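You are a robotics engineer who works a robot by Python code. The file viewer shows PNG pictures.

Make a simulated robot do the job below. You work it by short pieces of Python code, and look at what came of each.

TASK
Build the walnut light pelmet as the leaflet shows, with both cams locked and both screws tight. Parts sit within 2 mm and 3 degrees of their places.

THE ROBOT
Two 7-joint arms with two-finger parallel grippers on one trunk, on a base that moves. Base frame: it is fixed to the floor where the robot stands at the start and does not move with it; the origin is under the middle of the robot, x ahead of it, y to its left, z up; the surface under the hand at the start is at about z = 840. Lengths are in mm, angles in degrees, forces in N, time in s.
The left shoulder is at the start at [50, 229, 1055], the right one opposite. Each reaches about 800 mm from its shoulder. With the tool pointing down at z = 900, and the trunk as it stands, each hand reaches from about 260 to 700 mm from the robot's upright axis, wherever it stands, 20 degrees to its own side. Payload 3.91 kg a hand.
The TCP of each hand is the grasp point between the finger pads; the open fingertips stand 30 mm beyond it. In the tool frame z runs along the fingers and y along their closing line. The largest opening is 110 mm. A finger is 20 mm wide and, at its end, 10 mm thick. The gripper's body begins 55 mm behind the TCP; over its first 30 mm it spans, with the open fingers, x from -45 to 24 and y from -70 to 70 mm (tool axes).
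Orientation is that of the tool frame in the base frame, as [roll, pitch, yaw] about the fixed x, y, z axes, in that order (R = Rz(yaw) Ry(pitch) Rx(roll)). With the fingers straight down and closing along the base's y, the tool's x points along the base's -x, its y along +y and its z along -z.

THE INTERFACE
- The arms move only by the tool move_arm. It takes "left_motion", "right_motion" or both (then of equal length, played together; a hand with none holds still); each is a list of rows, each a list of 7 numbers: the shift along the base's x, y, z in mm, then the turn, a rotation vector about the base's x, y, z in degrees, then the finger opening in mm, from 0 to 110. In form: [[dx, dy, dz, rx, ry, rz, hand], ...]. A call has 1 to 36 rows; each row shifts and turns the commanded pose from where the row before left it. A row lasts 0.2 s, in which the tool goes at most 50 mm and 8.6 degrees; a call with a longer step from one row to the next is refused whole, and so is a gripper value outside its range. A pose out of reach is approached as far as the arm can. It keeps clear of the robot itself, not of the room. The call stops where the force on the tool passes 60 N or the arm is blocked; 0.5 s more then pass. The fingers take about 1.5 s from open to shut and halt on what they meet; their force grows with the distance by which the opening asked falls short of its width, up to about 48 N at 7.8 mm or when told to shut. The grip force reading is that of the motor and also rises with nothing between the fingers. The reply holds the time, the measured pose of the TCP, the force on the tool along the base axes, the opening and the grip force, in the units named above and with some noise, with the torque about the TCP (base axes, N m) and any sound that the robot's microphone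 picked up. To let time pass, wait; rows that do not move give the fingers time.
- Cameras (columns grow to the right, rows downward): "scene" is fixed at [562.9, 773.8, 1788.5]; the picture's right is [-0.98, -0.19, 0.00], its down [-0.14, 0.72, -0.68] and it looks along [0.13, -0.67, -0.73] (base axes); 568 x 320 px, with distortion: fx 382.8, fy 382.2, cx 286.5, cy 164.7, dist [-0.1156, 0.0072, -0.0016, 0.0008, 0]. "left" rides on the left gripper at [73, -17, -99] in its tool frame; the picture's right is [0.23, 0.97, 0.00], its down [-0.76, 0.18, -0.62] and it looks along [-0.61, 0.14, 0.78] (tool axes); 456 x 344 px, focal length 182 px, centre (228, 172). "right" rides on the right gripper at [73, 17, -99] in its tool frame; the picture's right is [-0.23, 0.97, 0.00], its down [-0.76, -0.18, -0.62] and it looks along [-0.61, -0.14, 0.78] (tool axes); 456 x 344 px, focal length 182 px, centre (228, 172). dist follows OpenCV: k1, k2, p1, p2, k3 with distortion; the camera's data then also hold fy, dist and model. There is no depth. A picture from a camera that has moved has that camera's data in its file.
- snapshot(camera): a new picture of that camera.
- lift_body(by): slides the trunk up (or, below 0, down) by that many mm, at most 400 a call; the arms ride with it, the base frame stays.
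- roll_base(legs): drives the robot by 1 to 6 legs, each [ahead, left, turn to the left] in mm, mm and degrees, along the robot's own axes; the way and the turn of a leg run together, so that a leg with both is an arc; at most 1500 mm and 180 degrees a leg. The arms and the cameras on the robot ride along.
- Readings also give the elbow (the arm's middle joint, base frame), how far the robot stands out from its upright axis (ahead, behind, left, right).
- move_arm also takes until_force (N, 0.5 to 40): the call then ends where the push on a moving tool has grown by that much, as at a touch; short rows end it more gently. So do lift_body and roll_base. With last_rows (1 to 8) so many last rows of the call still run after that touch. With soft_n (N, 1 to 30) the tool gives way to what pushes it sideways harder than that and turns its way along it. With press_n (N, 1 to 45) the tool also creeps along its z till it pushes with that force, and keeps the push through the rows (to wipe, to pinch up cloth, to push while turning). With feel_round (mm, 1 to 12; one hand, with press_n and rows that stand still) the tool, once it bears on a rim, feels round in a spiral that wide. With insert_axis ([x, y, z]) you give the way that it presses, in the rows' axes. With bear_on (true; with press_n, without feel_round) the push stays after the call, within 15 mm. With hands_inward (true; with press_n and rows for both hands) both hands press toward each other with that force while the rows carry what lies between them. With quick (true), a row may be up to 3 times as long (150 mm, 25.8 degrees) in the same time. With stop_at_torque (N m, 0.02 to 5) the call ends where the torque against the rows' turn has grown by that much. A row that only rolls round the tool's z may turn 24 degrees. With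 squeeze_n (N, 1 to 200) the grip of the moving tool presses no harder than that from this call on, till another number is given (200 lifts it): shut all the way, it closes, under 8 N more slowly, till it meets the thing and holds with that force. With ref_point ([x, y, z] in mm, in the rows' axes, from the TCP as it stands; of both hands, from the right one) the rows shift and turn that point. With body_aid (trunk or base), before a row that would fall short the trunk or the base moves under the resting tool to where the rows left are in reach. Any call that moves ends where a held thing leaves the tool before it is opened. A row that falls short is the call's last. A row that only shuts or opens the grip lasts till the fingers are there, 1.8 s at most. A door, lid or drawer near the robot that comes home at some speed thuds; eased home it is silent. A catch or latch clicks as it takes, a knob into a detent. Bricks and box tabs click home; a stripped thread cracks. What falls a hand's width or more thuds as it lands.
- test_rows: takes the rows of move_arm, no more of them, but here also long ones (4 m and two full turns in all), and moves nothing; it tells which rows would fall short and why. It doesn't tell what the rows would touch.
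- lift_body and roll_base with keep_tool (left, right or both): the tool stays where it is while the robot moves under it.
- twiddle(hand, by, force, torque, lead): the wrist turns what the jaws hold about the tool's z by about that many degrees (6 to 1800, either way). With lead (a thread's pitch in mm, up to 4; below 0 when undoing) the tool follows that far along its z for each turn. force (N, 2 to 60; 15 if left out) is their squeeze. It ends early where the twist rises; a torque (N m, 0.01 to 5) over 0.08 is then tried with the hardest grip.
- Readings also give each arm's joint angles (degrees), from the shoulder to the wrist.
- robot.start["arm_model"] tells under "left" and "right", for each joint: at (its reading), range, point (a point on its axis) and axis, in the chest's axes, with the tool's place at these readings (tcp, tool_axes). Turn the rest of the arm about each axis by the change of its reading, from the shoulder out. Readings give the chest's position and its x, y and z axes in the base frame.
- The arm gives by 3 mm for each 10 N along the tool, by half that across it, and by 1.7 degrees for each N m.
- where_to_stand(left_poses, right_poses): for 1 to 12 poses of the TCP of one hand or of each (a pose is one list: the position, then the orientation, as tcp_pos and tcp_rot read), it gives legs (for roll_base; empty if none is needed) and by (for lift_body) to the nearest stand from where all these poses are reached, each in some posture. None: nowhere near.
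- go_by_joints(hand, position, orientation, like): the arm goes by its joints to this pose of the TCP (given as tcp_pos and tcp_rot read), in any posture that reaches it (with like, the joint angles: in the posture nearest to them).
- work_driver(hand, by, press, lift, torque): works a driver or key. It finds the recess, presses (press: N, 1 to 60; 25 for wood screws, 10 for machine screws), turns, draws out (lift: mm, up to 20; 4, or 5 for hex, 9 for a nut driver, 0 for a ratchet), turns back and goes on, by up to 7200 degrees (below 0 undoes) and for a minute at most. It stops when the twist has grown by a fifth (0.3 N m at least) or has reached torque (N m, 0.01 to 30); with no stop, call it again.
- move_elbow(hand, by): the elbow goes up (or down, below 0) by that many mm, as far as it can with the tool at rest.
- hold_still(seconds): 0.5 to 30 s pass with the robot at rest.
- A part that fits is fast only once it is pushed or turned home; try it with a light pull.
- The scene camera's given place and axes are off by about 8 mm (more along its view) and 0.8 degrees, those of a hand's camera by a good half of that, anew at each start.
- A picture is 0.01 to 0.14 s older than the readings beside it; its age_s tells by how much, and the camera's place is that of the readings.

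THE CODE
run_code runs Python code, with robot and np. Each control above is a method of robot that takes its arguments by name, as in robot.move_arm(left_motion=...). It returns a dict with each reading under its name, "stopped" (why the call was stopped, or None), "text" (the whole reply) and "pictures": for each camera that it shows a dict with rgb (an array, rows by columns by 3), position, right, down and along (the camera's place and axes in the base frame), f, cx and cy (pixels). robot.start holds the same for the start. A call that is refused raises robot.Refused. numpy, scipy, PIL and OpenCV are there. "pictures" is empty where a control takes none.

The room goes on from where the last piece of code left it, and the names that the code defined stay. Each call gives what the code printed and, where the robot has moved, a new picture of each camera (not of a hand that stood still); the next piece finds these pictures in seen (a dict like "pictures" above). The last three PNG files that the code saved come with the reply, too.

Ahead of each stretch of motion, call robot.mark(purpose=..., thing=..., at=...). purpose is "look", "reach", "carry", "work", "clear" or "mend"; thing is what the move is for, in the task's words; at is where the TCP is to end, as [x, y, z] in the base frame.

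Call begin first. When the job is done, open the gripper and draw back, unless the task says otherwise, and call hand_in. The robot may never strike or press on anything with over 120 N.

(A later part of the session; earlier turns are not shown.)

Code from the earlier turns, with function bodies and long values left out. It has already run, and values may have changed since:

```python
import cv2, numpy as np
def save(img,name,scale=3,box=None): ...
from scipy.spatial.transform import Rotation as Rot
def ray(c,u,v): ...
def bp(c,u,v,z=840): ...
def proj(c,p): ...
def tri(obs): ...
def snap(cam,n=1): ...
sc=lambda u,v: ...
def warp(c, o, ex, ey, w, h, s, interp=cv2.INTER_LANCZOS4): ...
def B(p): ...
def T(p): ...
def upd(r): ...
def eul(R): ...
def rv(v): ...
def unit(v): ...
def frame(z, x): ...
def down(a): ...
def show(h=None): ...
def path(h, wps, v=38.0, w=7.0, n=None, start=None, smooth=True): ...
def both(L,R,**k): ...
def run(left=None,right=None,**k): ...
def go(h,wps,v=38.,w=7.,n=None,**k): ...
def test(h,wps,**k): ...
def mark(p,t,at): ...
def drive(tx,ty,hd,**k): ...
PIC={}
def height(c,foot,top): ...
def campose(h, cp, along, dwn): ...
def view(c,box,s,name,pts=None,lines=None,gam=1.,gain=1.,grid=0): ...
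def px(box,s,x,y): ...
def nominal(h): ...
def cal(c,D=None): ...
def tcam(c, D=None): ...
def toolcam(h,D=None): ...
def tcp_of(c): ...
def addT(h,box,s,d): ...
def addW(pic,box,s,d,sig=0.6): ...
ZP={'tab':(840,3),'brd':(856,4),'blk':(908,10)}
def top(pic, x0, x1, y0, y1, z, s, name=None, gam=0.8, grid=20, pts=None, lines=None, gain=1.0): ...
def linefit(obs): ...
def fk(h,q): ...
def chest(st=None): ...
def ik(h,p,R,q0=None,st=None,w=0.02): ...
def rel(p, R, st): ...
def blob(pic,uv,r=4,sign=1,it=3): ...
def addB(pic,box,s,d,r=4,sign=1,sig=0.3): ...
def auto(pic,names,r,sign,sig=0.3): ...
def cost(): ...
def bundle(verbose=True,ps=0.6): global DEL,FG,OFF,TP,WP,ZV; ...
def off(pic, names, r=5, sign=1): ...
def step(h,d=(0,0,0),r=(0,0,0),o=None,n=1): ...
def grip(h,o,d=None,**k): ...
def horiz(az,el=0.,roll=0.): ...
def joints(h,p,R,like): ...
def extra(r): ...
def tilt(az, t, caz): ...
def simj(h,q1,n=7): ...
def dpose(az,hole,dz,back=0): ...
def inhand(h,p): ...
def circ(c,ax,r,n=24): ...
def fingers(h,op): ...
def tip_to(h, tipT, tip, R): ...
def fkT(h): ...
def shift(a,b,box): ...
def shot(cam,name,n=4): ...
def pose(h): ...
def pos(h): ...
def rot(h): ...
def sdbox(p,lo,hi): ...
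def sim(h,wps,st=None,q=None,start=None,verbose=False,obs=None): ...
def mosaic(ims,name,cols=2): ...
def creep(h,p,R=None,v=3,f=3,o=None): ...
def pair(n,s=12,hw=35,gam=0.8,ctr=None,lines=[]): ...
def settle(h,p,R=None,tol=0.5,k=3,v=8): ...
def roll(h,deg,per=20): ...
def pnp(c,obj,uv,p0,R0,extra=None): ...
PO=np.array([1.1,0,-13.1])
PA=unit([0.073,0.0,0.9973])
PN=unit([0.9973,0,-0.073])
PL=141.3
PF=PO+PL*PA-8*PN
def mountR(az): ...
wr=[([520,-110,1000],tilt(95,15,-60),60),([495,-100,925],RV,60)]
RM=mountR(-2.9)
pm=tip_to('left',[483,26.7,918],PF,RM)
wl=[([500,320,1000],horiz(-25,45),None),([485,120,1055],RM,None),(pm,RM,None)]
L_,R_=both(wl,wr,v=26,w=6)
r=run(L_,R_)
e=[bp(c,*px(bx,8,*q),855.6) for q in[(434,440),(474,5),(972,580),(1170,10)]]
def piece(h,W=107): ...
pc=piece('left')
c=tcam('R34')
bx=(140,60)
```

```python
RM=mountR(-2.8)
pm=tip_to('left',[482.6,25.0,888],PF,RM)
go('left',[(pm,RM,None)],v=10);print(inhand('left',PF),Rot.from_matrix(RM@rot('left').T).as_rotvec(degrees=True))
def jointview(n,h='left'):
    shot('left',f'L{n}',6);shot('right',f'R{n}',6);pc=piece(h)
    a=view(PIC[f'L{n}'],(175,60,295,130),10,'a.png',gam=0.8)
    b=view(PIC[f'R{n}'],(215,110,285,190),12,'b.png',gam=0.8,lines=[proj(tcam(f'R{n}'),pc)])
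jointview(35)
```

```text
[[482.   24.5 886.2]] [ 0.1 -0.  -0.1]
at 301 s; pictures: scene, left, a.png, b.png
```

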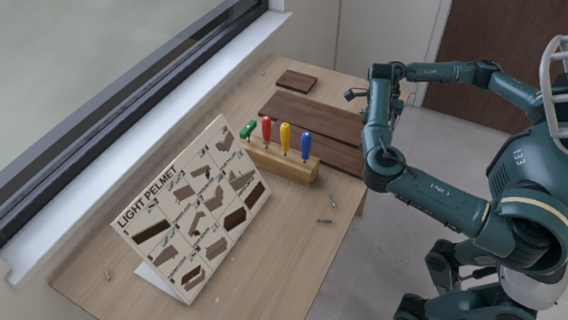

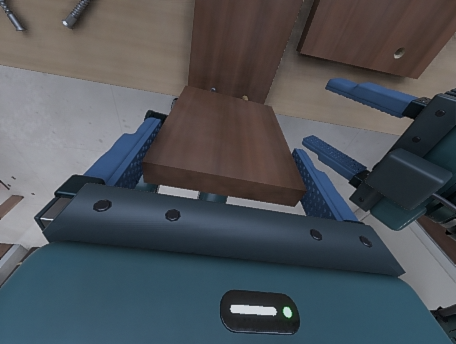

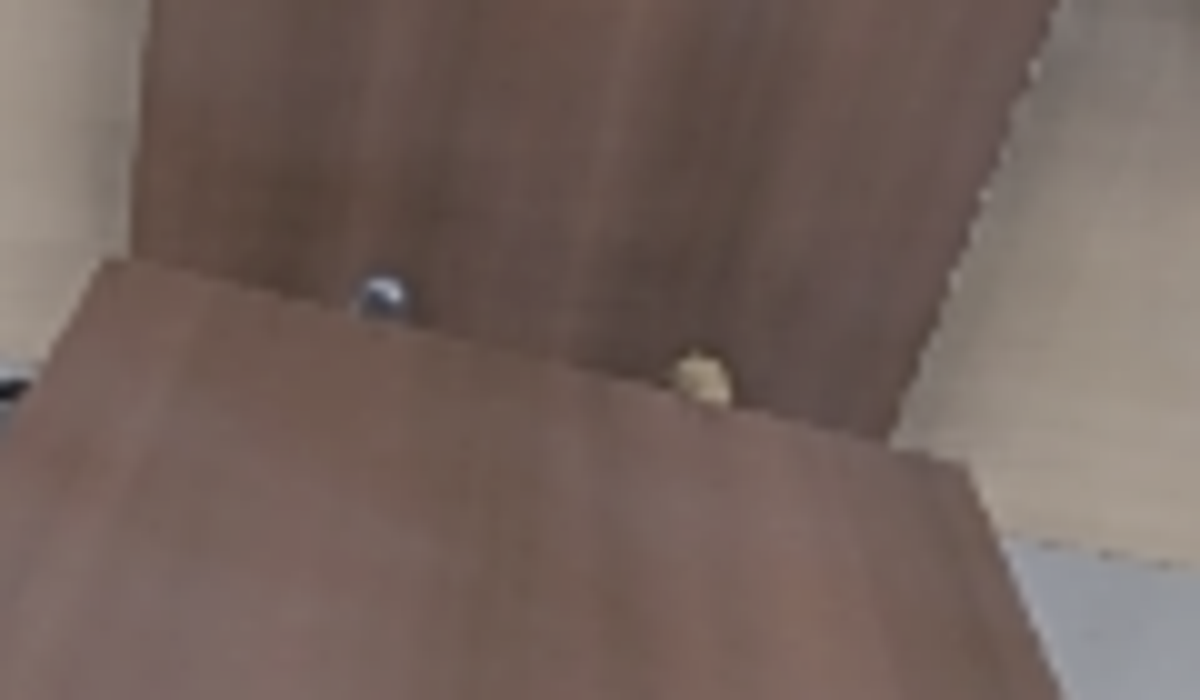

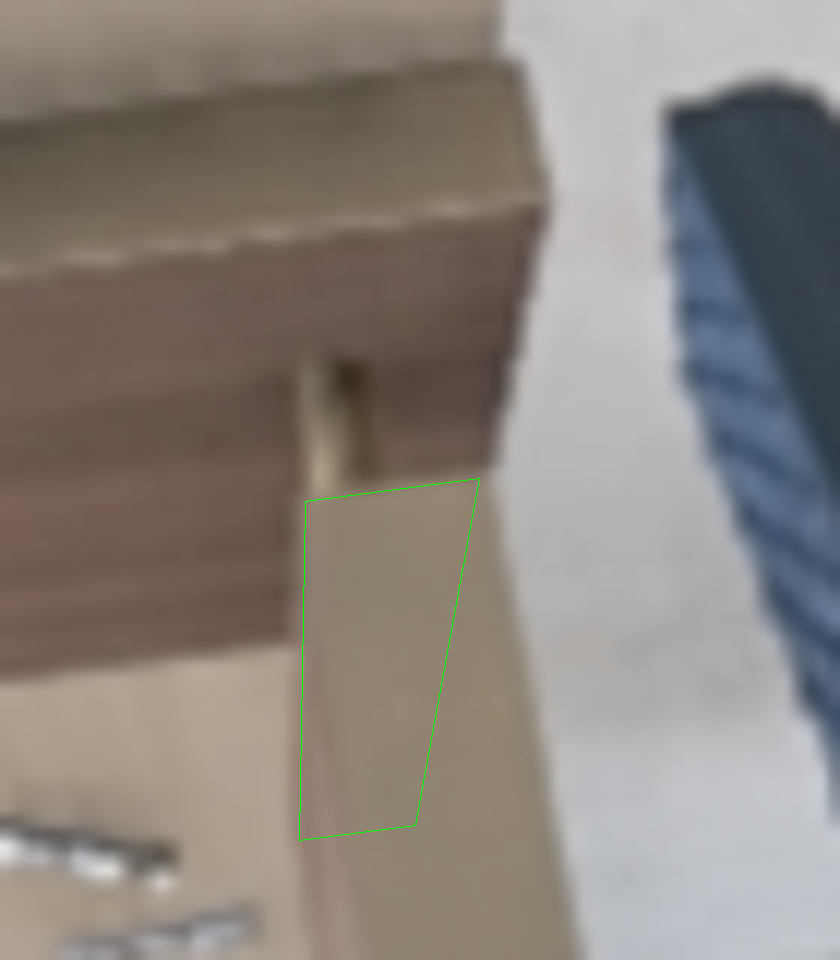

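```python
uv33=[px((120,70),8,*q) for q in[(180,737),(1497,971),(523,125),(1213,293),(191,897),(1406,1093)]]
uv31=[px((60,40),5,*q) for q in[(541,430),(1132,553),(665,191),(1023,281),(541,517),(1096,624)]]
for Tk in(15,16,17,18,19):
    W,Ln=107,141.3;obj=[[0,W/2,0],[0,-W/2,0],[Ln,W/2,0],[Ln,-W/2,0],[0,W/2,-Tk],[0,-W/2,-Tk]]
    p,R,e=pnp(toolcam('left'),obj,uv33,np.array([2,0,-14.]),np.array([[0,0,1],[0,-1,0],[1,0,0.]]))
    p2,R2,e2=pnp(tcam('L31'),obj,uv31,np.array([489,387,855.6]),np.eye(3));print(Tk,p,np.round(R[:,0],4).tolist(),e,'|',p2,e2)
c=tcam('L35');bx=(175,60)
for z in(855.6,857.6):
    print(z,'collar',bp(c,*px(bx,10,383,300),z+2),'dowel base',bp(c,*px(bx,10,701,380),z),[bp(c,*px(bx,10,*q),z) for q in[(131,240),(892,436)]])
c=tcam('R35');bx=(215,110)
print([bp(c,*px(bx,12,*q),886.2) for q in[(300,497),(490,473)]],[bp(c,*px(bx,12,*q),z) for q,z in[((335,375),855.6),((335,375),857.6),((548,198),855.6),((548,198),857.6),((525,62),839.6)]])
```

```text
15 [  0.6   0.2 -13. ] [0.0766, -0.0001, 0.9971] 1.33 | [491.7 386.  857.6] 1.35
16 [  0.9   0.2 -12.9] [0.0744, 0.0003, 0.9972] 0.69 | [491.9 386.  858. ] 0.81
17 [  1.3   0.1 -12.8] [0.0724, 0.0006, 0.9974] 0.33 | [492.  386.  858.3] 0.29
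18 [  1.6   0.1 -12.7] [0.0706, 0.0011, 0.9975] 0.72 | [492.2 386.  858.6] 0.44
19 [  1.9   0.1 -12.6] [0.0689, 0.0015, 0.9976] 1.27 | [492.5 386.  858.9] 0.81
855.6 collar [484.4  45.5 857.6] dowel base [481.4   1.1 855.6] [array([485.1,  79. , 855.6]), array([478.8, -27.2, 855.6])]
857.6 collar [485.1  45.4 859.6] dowel base [482.1   1.4 857.6] [array([485.7,  78.7, 857.6]), array([479.5, -26.7, 857.6])]
[array([488. , -30. , 886.2]), array([470.5, -28.9, 886.2])] [array([481.1,   4.5, 855.6]), array([481.3,   0.8, 857.6]), array([459.4, -24.1, 855.6]), array([460. , -27.2, 857.6]), array([458.8, -23.9, 839.6])]
at 301 s; pictures: none, as the robot has not moved
```

```python
PO=np.array([1.35,0.1,-12.8]);PA=unit([0.072,0,0.9974]);PN=unit([0.9974,0,-0.072]);PF=PO+PL*PA-8.6*PN
ZP['brd']=(856.8,0.6)
mark('work','left end piece',tip_to('left',[482.4,25.8,856.8],PF,RM))
run(left=step('left',(0.9,1.3,0)));print(inhand('left',PF))
r=run(left=step('left',(0,0,-30),n=12),until_force=5);show('left');print(inhand('left',PF))
jointview(36)
```

```text
[[483.1  25.  886.1]]
STOP stopped in row 9 (left hand): the force on the tool changed by as much as was asked; the commanded pose now lies on the row's line, as far along as the tool got
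left T [489.   25.4 999.3] z [-0.073, 0.002, -0.997] x [0.996, -0.051, -0.073] op 106.6 gf 48.1 F [ 0.7  0.4 -3.2] M [0.06, -0.0, -0.15]
    j [89.7, 5.5, -82.7, 70.0, -88.7, 98.1, 71.7] elbow [ 401.3  302.6 1153.9]
base T [  9.3 132.5] hd -9.7 chest z 1153.7 t 303.4 stopped stopped in row 9 (left hand): the force on the tool changed by as much as was asked; the commanded pose now lies on the row's line, as far along as the tool got
[[482.5  25.4 870.7]]
at 303 s; pictures: scene, left, a.png, b.png
```

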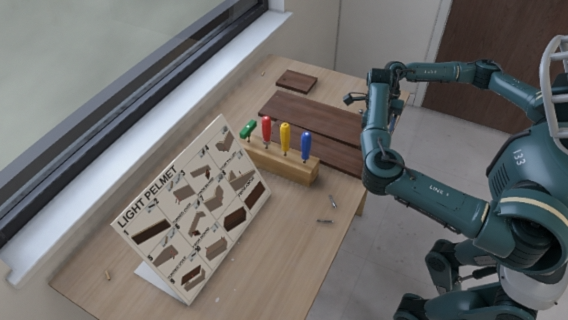

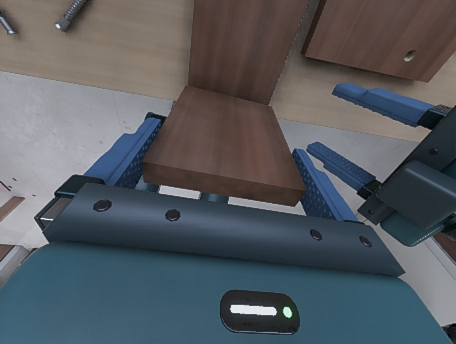

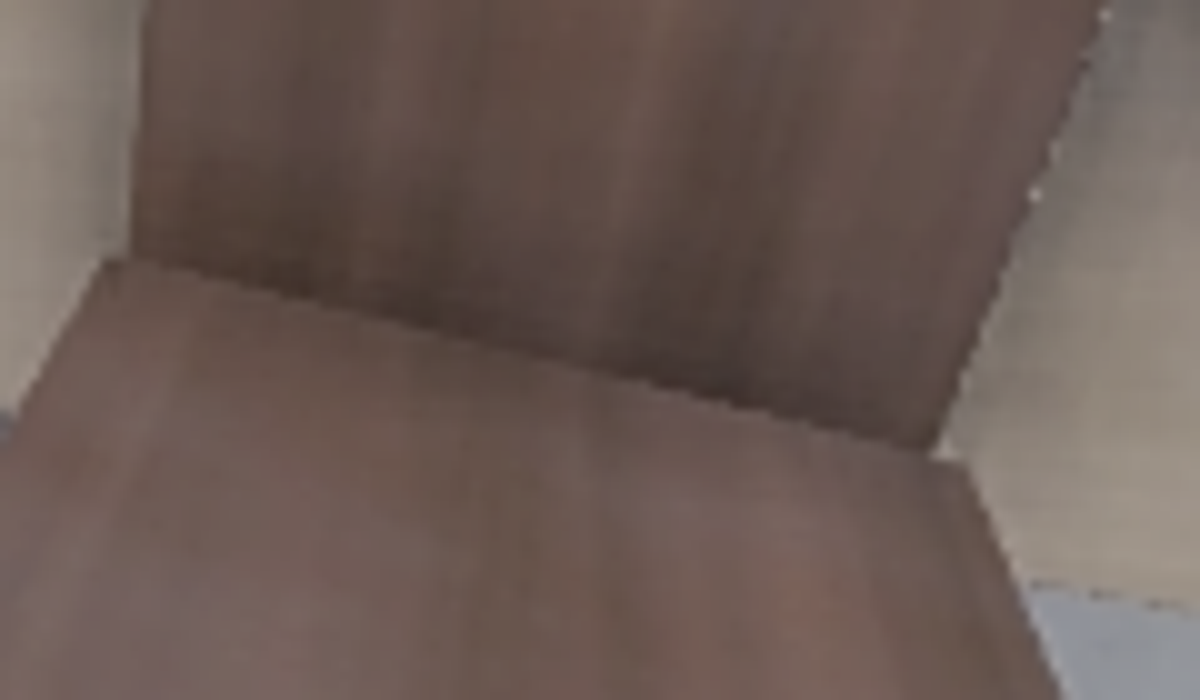

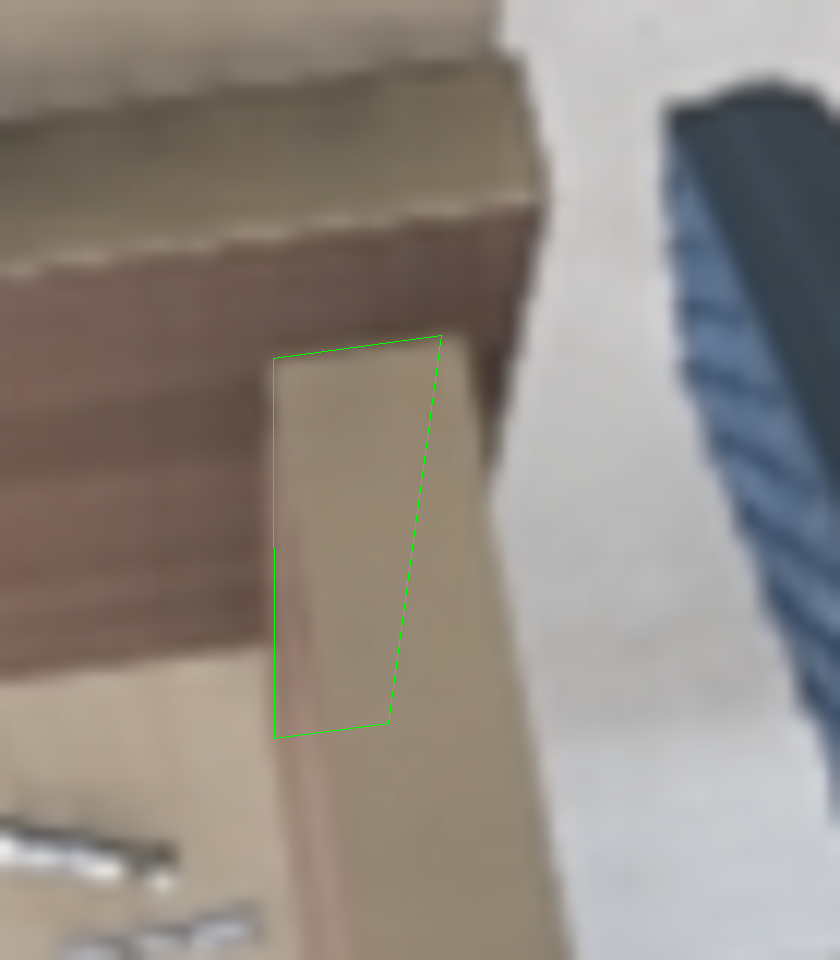

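```python
r=run(left=step('left',n=15),press_n=35,insert_axis=[0,0,-1]);show('left');print(inhand('left',PF))
jointview(37)
```

```text
left T [489.1  25.3 988.4] z [-0.075, -0.001, -0.997] x [0.996, -0.05, -0.074] op 106.6 gf 47.7 F [-3.1  4.7 31.8] M [0.27, 0.29, -0.28]
    j [88.5, 5.4, -83.3, 69.4, -89.4, 96.9, 71.0] elbow [ 401.4  307.  1151.3]
base T [  9.4 132.6] hd -9.7 chest z 1155.0 t 306.5 stopped None
[[482.4  24.8 859.8]]
at 307 s; pictures: scene, left, a.png, b.png
```

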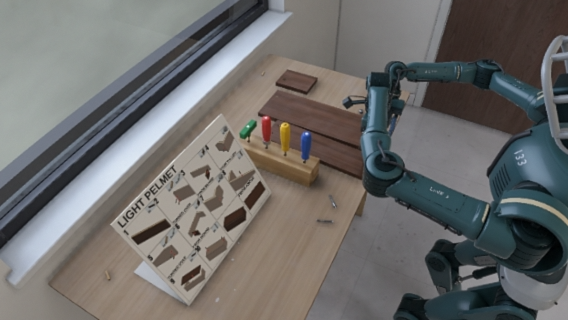

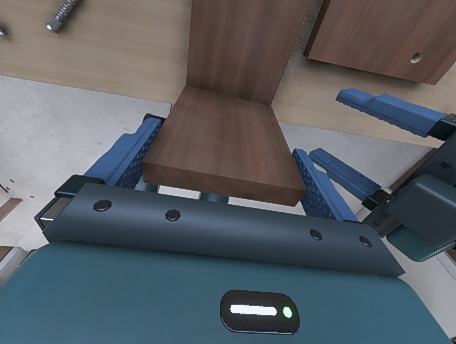

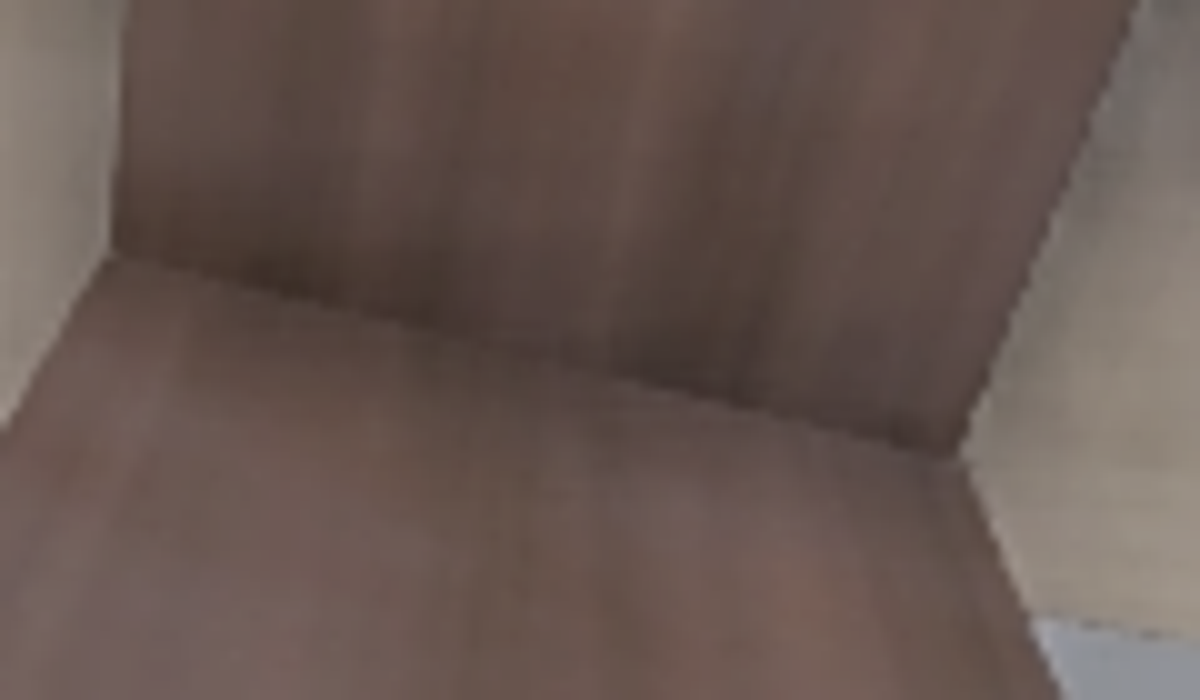

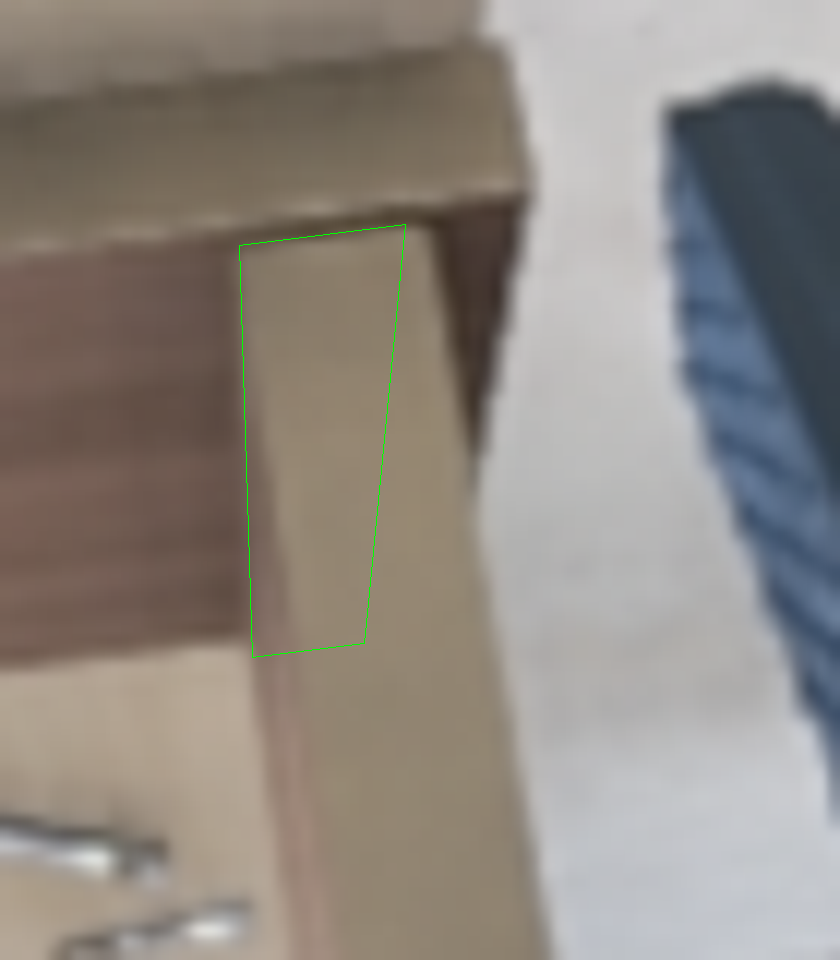

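```python
r=run(left=step('left',n=15),press_n=45,insert_axis=[0,0,-1]);show('left');print(inhand('left',PF))
jointview(38);print(shift('L37','L38',(150,150,300,200)))
```

```text
left T [488.9  24.5 986.6] z [-0.071, -0.002, -0.997] x [0.996, -0.051, -0.071] op 106.6 gf 47.7 F [-1.1  4.4 42.8] M [0.25, 0.36, -0.28]
    j [88.3, 5.5, -83.4, 69.5, -89.7, 96.6, 71.0] elbow [ 401.5  306.5 1148.7]
base T [  9.3 132.5] hd -9.7 chest z 1153.0 t 309.7 stopped None
[[482.6  24.1 858. ]]
[-0.15000000596046448, 0.15000000596046448]
at 310 s; pictures: scene, a.png, b.png
```

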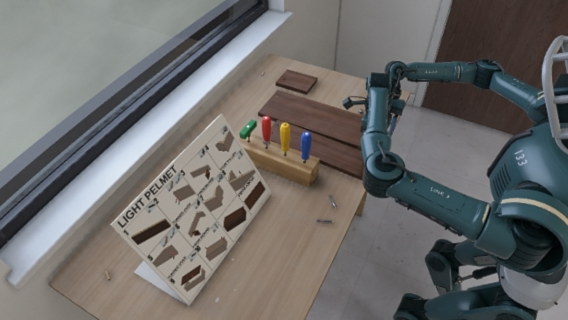

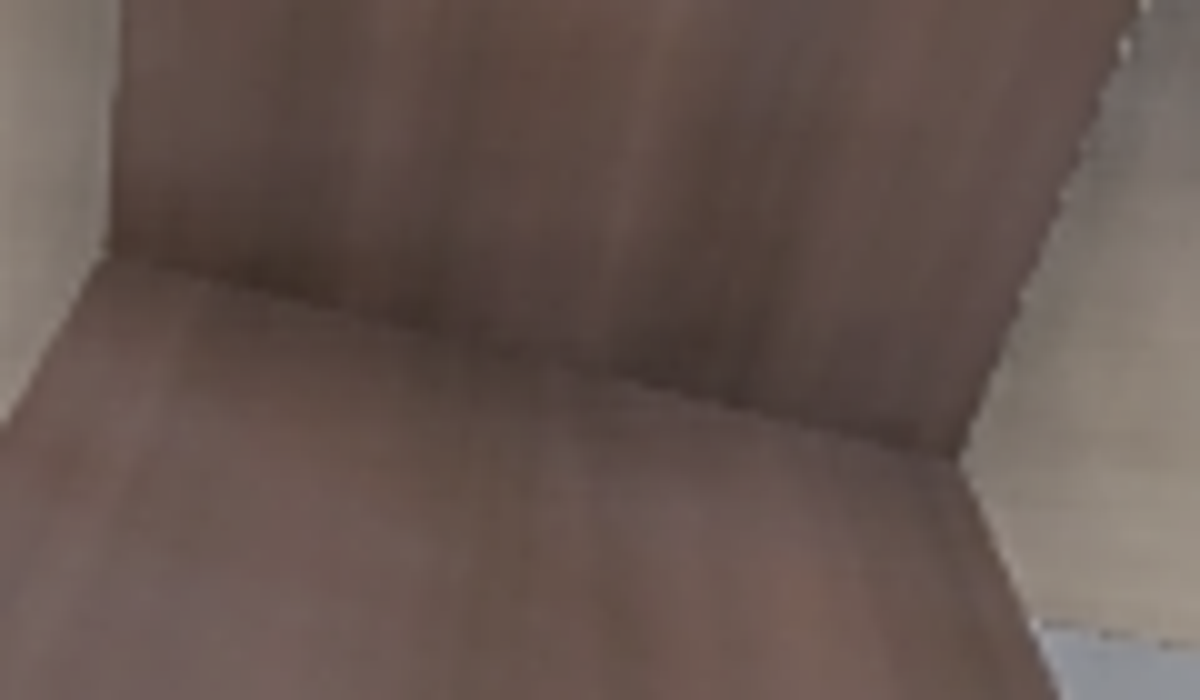

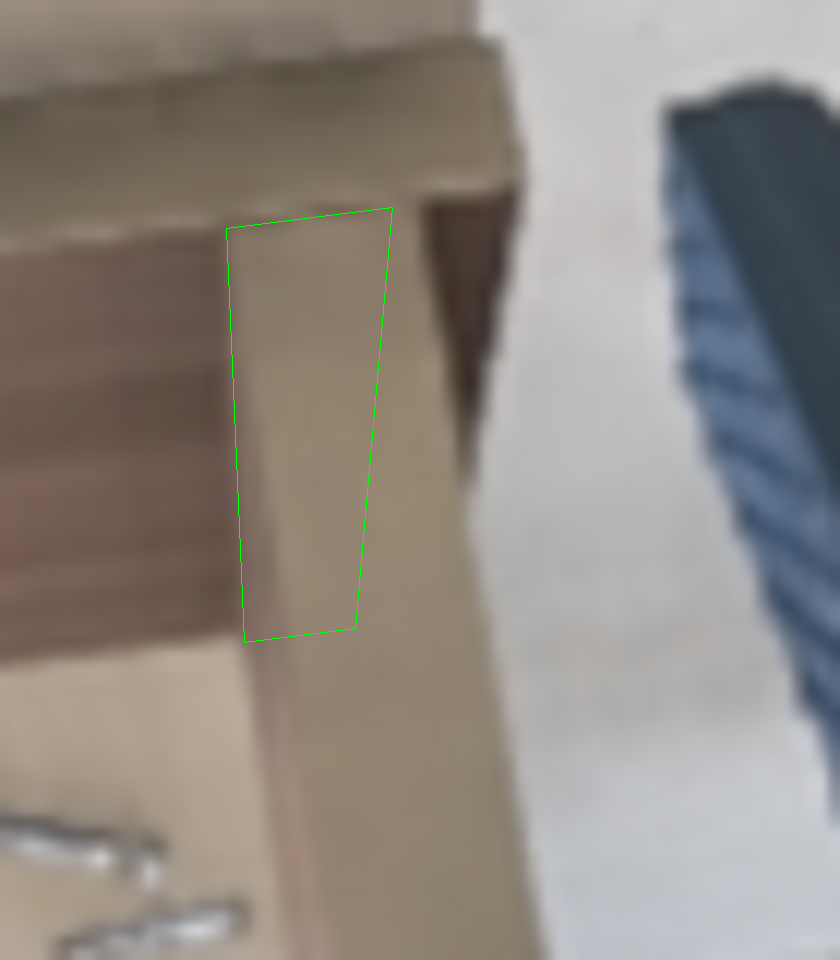

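```python
ZP['brd']=(857.5,0.5)
r=run(left=step('left',n=8),press_n=12,insert_axis=[0,0,-1],bear_on=True);show('left');print(inhand('left',PF))
ims=[]
for k in('R1','R2','R28','R33','R13','R14'):
    ims.append(top(k,480,630,-300,-220,852,4,None,grid=20))
mosaic(ims,'a.png',6)
```

```text
left T [489.   24.3 986.6] z [-0.072, -0.0, -0.997] x [0.996, -0.05, -0.072] op 106.6 gf 47.8 F [-0.4  1.2  9.4] M [0.01, 0.08, -0.29]
    j [88.5, 5.7, -83.4, 70.1, -89.5, 96.6, 71.5] elbow [ 400.6  305.2 1148.8]
base T [  9.3 132.5] hd -9.7 chest z 1154.3 t 311.6 stopped None
[[482.7  24.  858. ]]
at 312 s; pictures: scene, a.png
```

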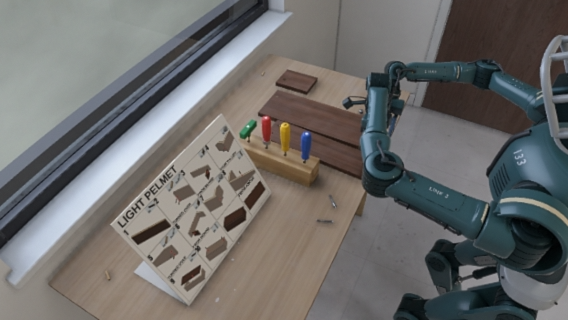

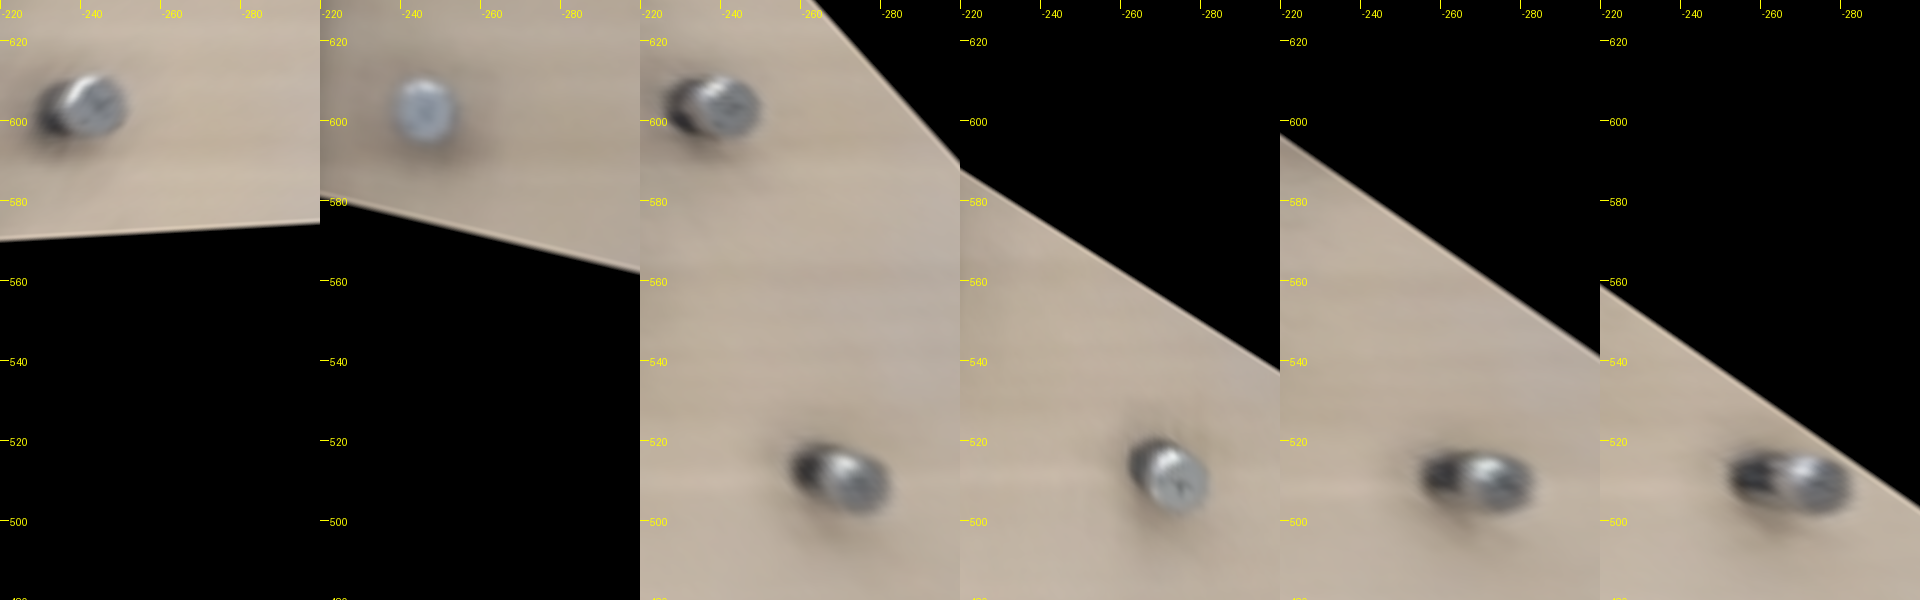

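```python
mark('reach','cam',[509.5,-275.5,877])
wp=[([505,-200,935],tilt(95,12,-50),40),([509,-272,900],down(-30),40)]
sim('right',wp);go('right',wp,v=25);show('right')
shot('right','R39',12)
u,v=proj(tcam('R39'),[509.5,-275.5,850]).astype(int)
mosaic([top('R39',495,525,-292,-260,853.5,26,None,grid=5,gam=1),view(PIC['R39'],(u-17,v-17,u+17,v+17),24,None)],'a.png')
```

```text
right end q [ 81.1  43.9 -87.1  70.3 -94.9  84.8  46.8] el [ 217.2 -339.  1118.8] err 0 near: {}
right T [ 509.6 -272.1  899.7] z [-0.002, -0.005, -1.0] x [0.866, -0.5, 0.001] op 40.0 gf 0.0 F [-0.7  0.3 -0.9] M [-0.01, -0.0, -0.03]
    j [80.6, 43.0, -86.2, 69.1, -95.7, 85.3, 46.5] elbow [ 218.6 -338.3 1114.1]
base T [  9.3 132.5] hd -9.7 chest z 1154.3 t 314.9 stopped None
at 315 s; pictures: scene, right, a.png
```

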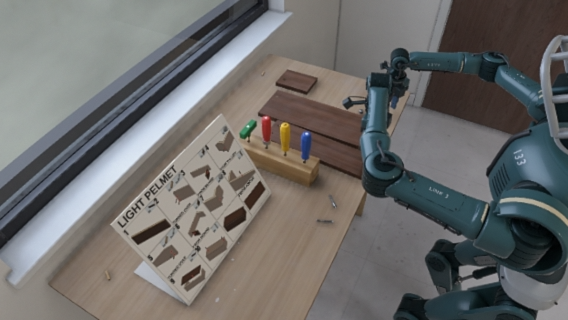

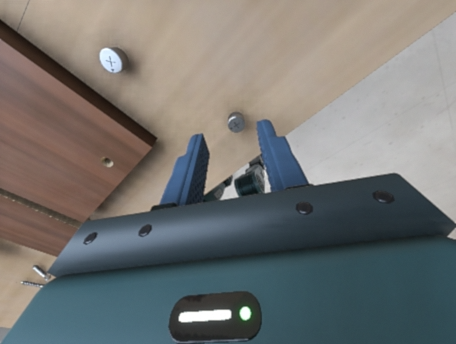

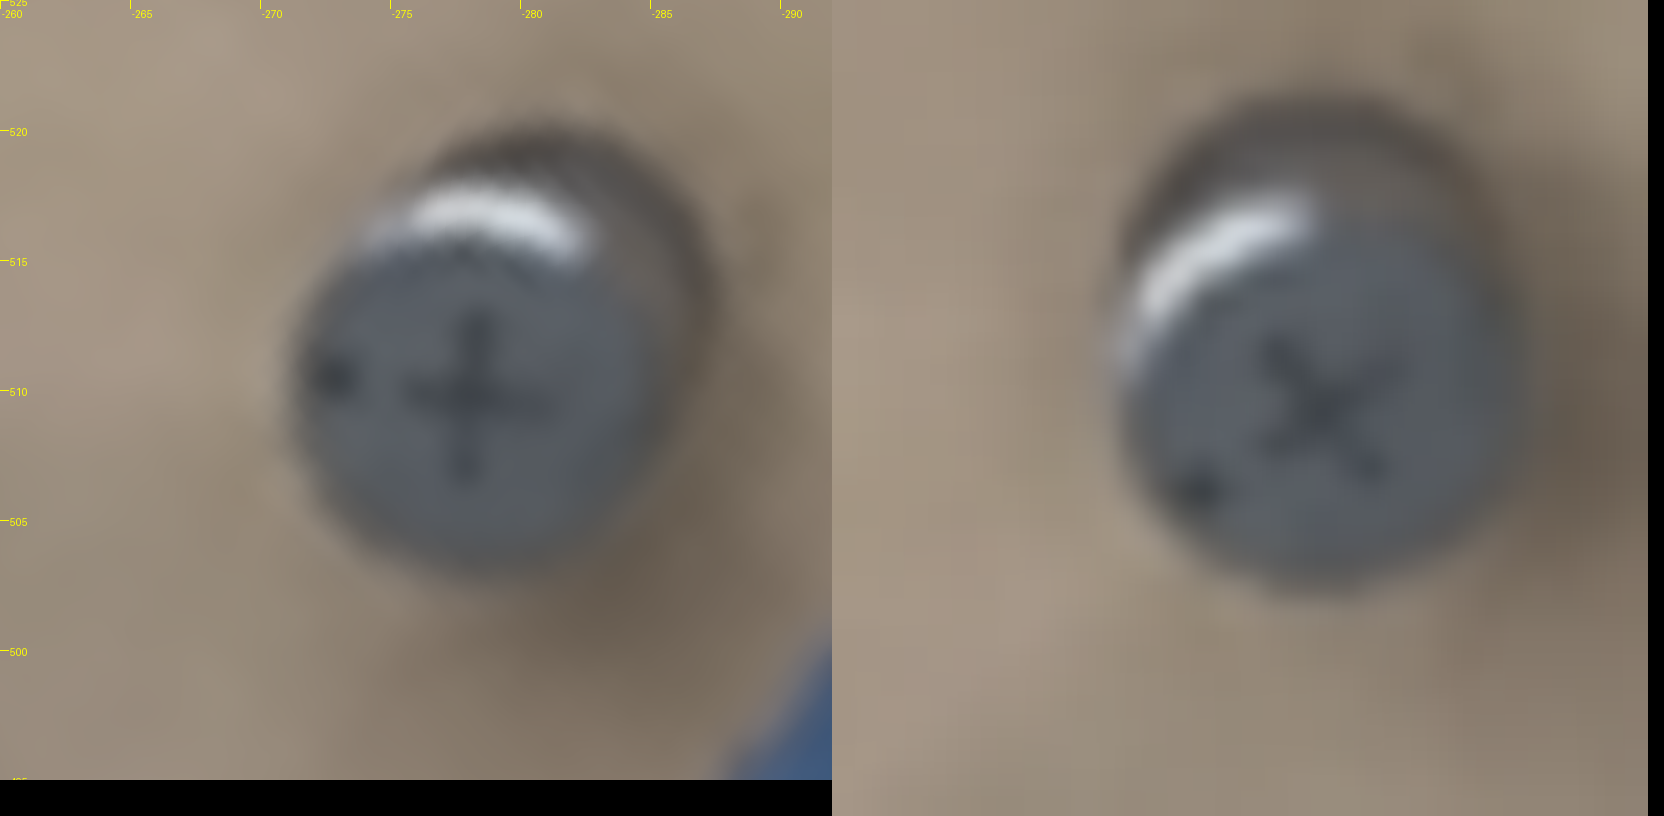

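```python
def uv_of(pic,p): return proj(tcam(pic),p)
ob=[(tcam('R39'),*uv_of('R39',[509.8,-278.1,853.5])),(tcam('R28'),*uv_of('R28',[509,-274.7,852])),(tcam('R33'),*uv_of('R33',[509.3,-274.6,852])),(tcam('R13'),*uv_of('R13',[509,-275,852])),(tcam('R14'),*uv_of('R14',[508.8,-275,852]))]
print(tri(ob))
c=tcam('R39');ims=[]
for zt in(850,852):
    ct=bp(c,*uv_of('R39',[509.8,-278.1,853.5]),zt);print(ct)
    ims.append(view(PIC['R39'],(u-17,v-17,u+17,v+17),18,None,lines=[proj(c,circ(ct,[0,0,1],7.4)),proj(c,circ([ct[0],ct[1],839.6],[0,0,1],7.4))]))
ims.append(top('R39',588,620,-262,-230,851,19,None,grid=5,gam=1.5))
for k,bx in(('R14',(430,140,456,170)),('L8',(302,122,326,146)),('L16',(248,60,272,84))): ims.append(view(PIC[k],bx,22,None,gam=0.7))
mosaic(ims,'a.png',3)
```

```text
(array([ 508.5, -276.7,  850.3]), [np.float64(0.5), np.float64(0.2), np.float64(1.0), np.float64(0.4), np.float64(0.5)])
[ 508.5 -277.2  850. ]
[ 509.3 -277.7  852. ]
at 315 s; pictures: a.png
```

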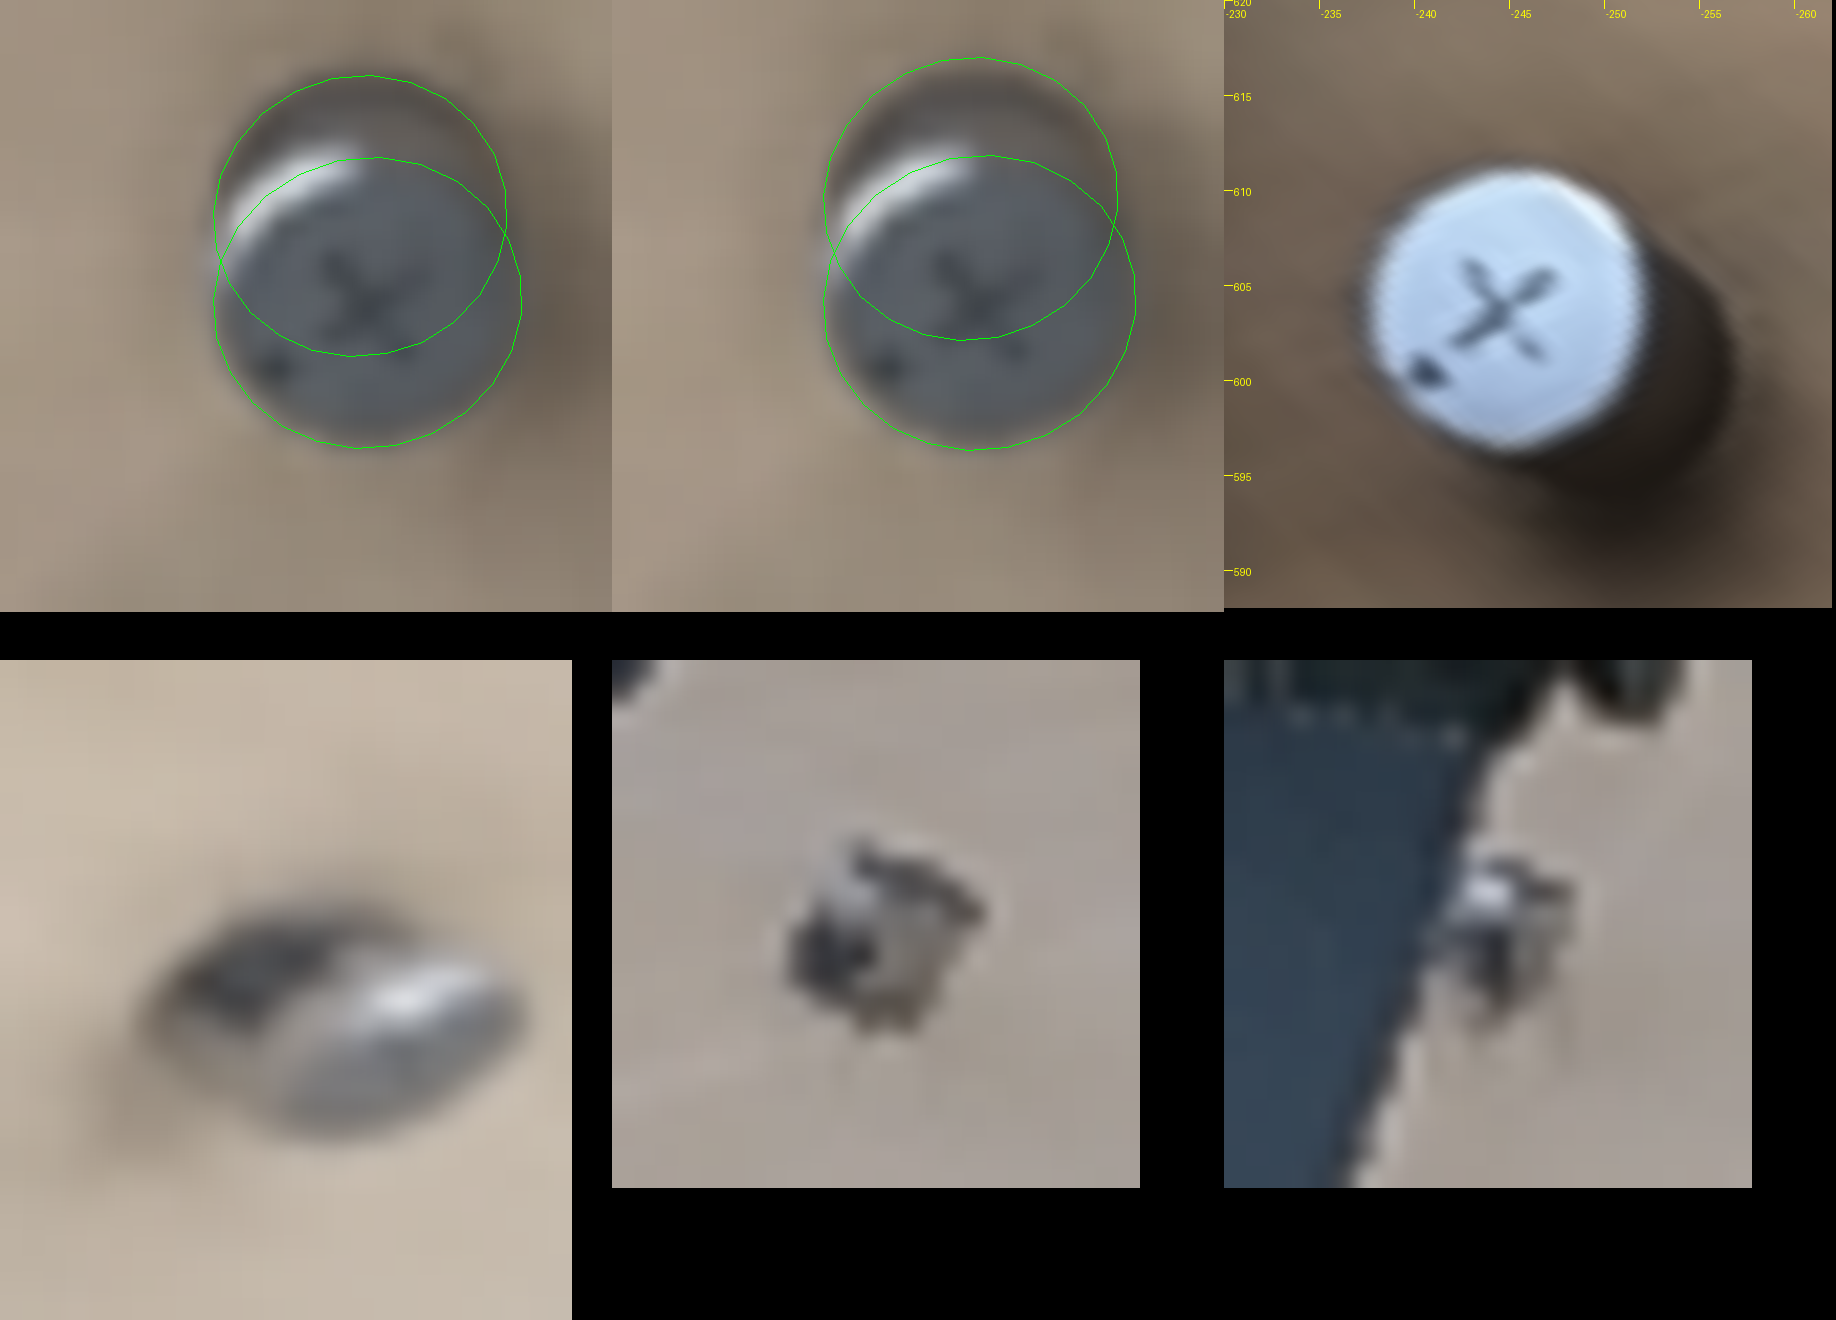

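```python
RC=down(-98)
go('right',[([508.8,-277.3,888],RC,28),([508.8,-277.3,875],RC,28)],v=12,w=9);print(T(pos('right')))
shot('right','R40',8)
r=creep('right',[508.8,-277.3,866],RC,v=2,f=3);show('right');zt=pos('right')[2]
shot('right','R41',8)
mosaic([top(k,495,525,-292,-260,851,26,None,grid=5,gam=1,pts=[inhand('right',[0,0,20])[0]]) for k in('R40','R41')],'a.png')
```

```text
[ 506.8 -277.4  873.9]
STOP stopped in row 5 (right hand): the force on the tool changed by as much as was asked; the commanded pose now lies on the row's line, as far along as the tool got
right T [ 509.7 -277.9  870.2] z [0.004, -0.0, -1.0] x [-0.139, -0.99, -0.001] op 28.1 gf 0.2 F [-0.3 -0.3  0.5] M [0.01, 0.03, -0.02]
    j [76.3, 42.3, -84.0, 66.8, -98.0, 82.9, 112.8] elbow [ 215.  -334.3 1097.5]
base T [  9.3 132.5] hd -9.7 chest z 1154.2 t 319.0 stopped stopped in row 5 (right hand): the force on the tool changed by as much as was asked; the commanded pose now lies on the row's line, as far along as the tool got
at 319 s; pictures: scene, right, a.png
```

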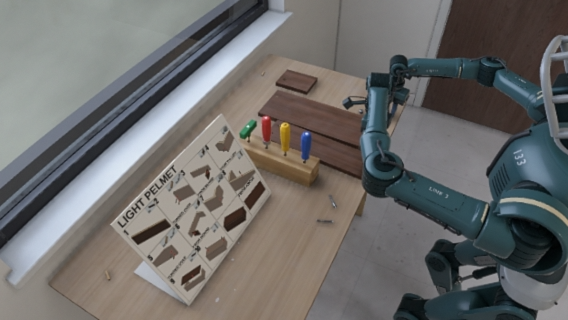

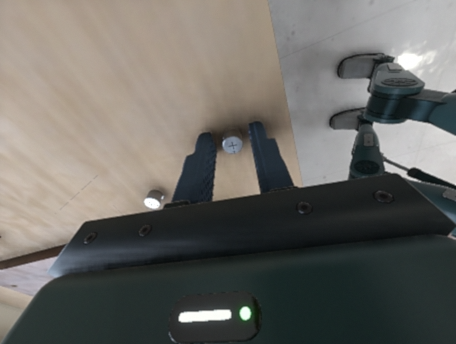

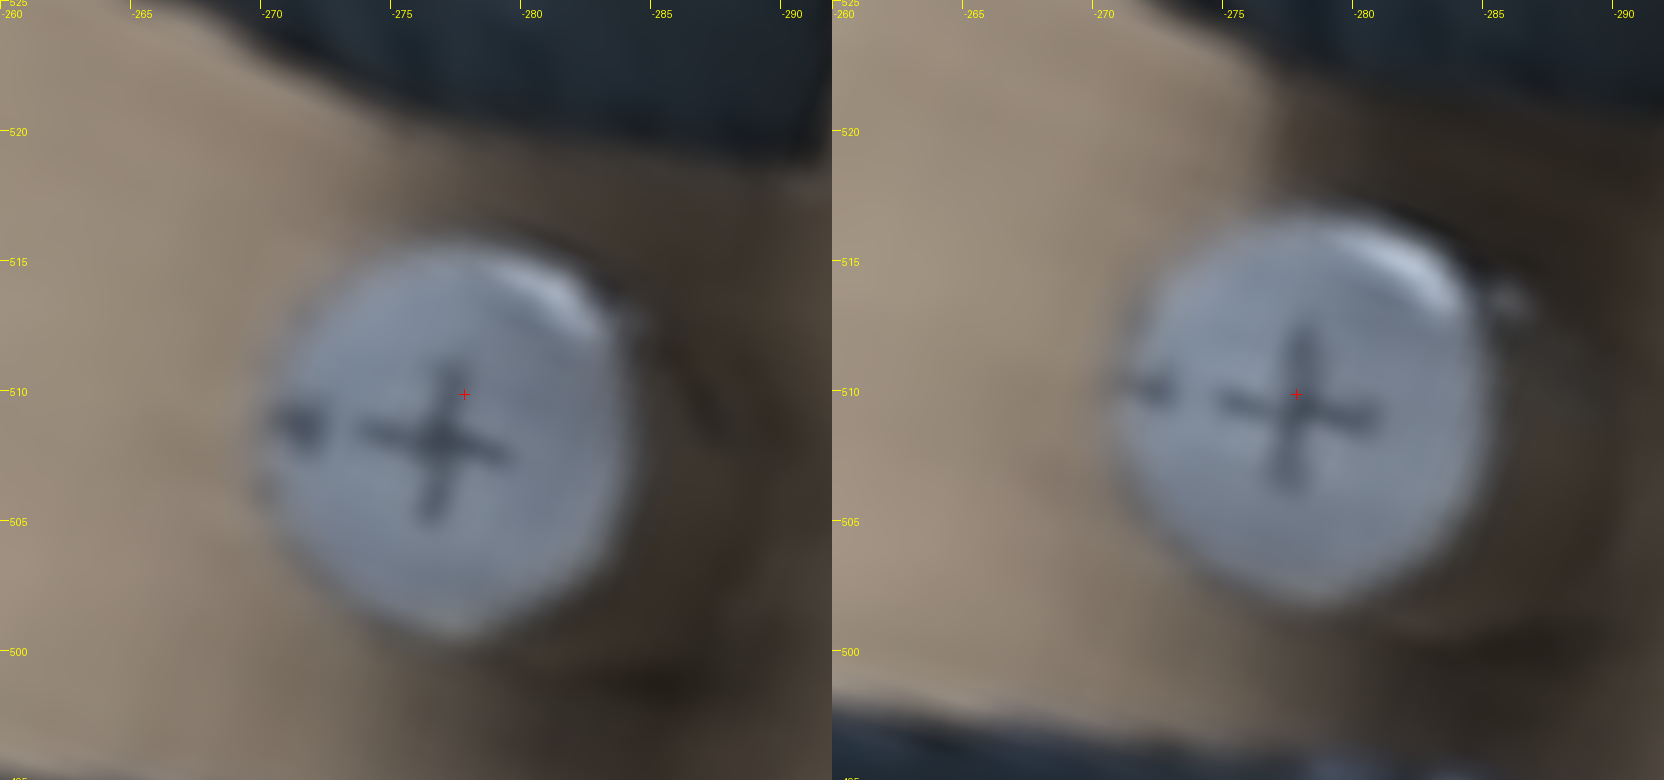

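```python
run(right=step('right',(-0.4,0,6.8),n=2));print(T(pos('right')))
dz=zt+6.9-pos('right')[2]
if abs(dz)>0.8: run(right=step('right',(0,0,dz)));print(T(pos('right')))
grip('right',0);show('right');zg=pos('right')[2]
mark('carry','cam',[440,45,882])
go('right',[(T(pos('right'))+[0,0,40],None,None)],v=15)
shot('right','R42',8)
CB=np.array([0,0,30+(zg-zt)]);print(CB)
view(PIC['R42'],(208,112,258,162),18,'a.png',gam=0.8,lines=[proj(toolcam('right'),circ(CB-[0,0,d],[0,0,1],7.4)) for d in(0,11.5)])
```

```text
[ 509.3 -277.1  877.2]
right T [ 508.7 -277.6  876.1] z [0.006, 0.001, -1.0] x [-0.141, -0.99, -0.002] op 12.7 gf 48.2 F [0.3 0.1 0.4] M [0.0, -0.04, 0.01]
    j [76.8, 42.7, -83.8, 67.3, -97.9, 83.5, 112.9] elbow [ 216.8 -336.8 1100.4]
base T [  9.3 132.5] hd -9.7 chest z 1154.3 t 320.5 stopped None
[ 0.  0. 36.]
at 322 s; pictures: scene, right, a.png
```

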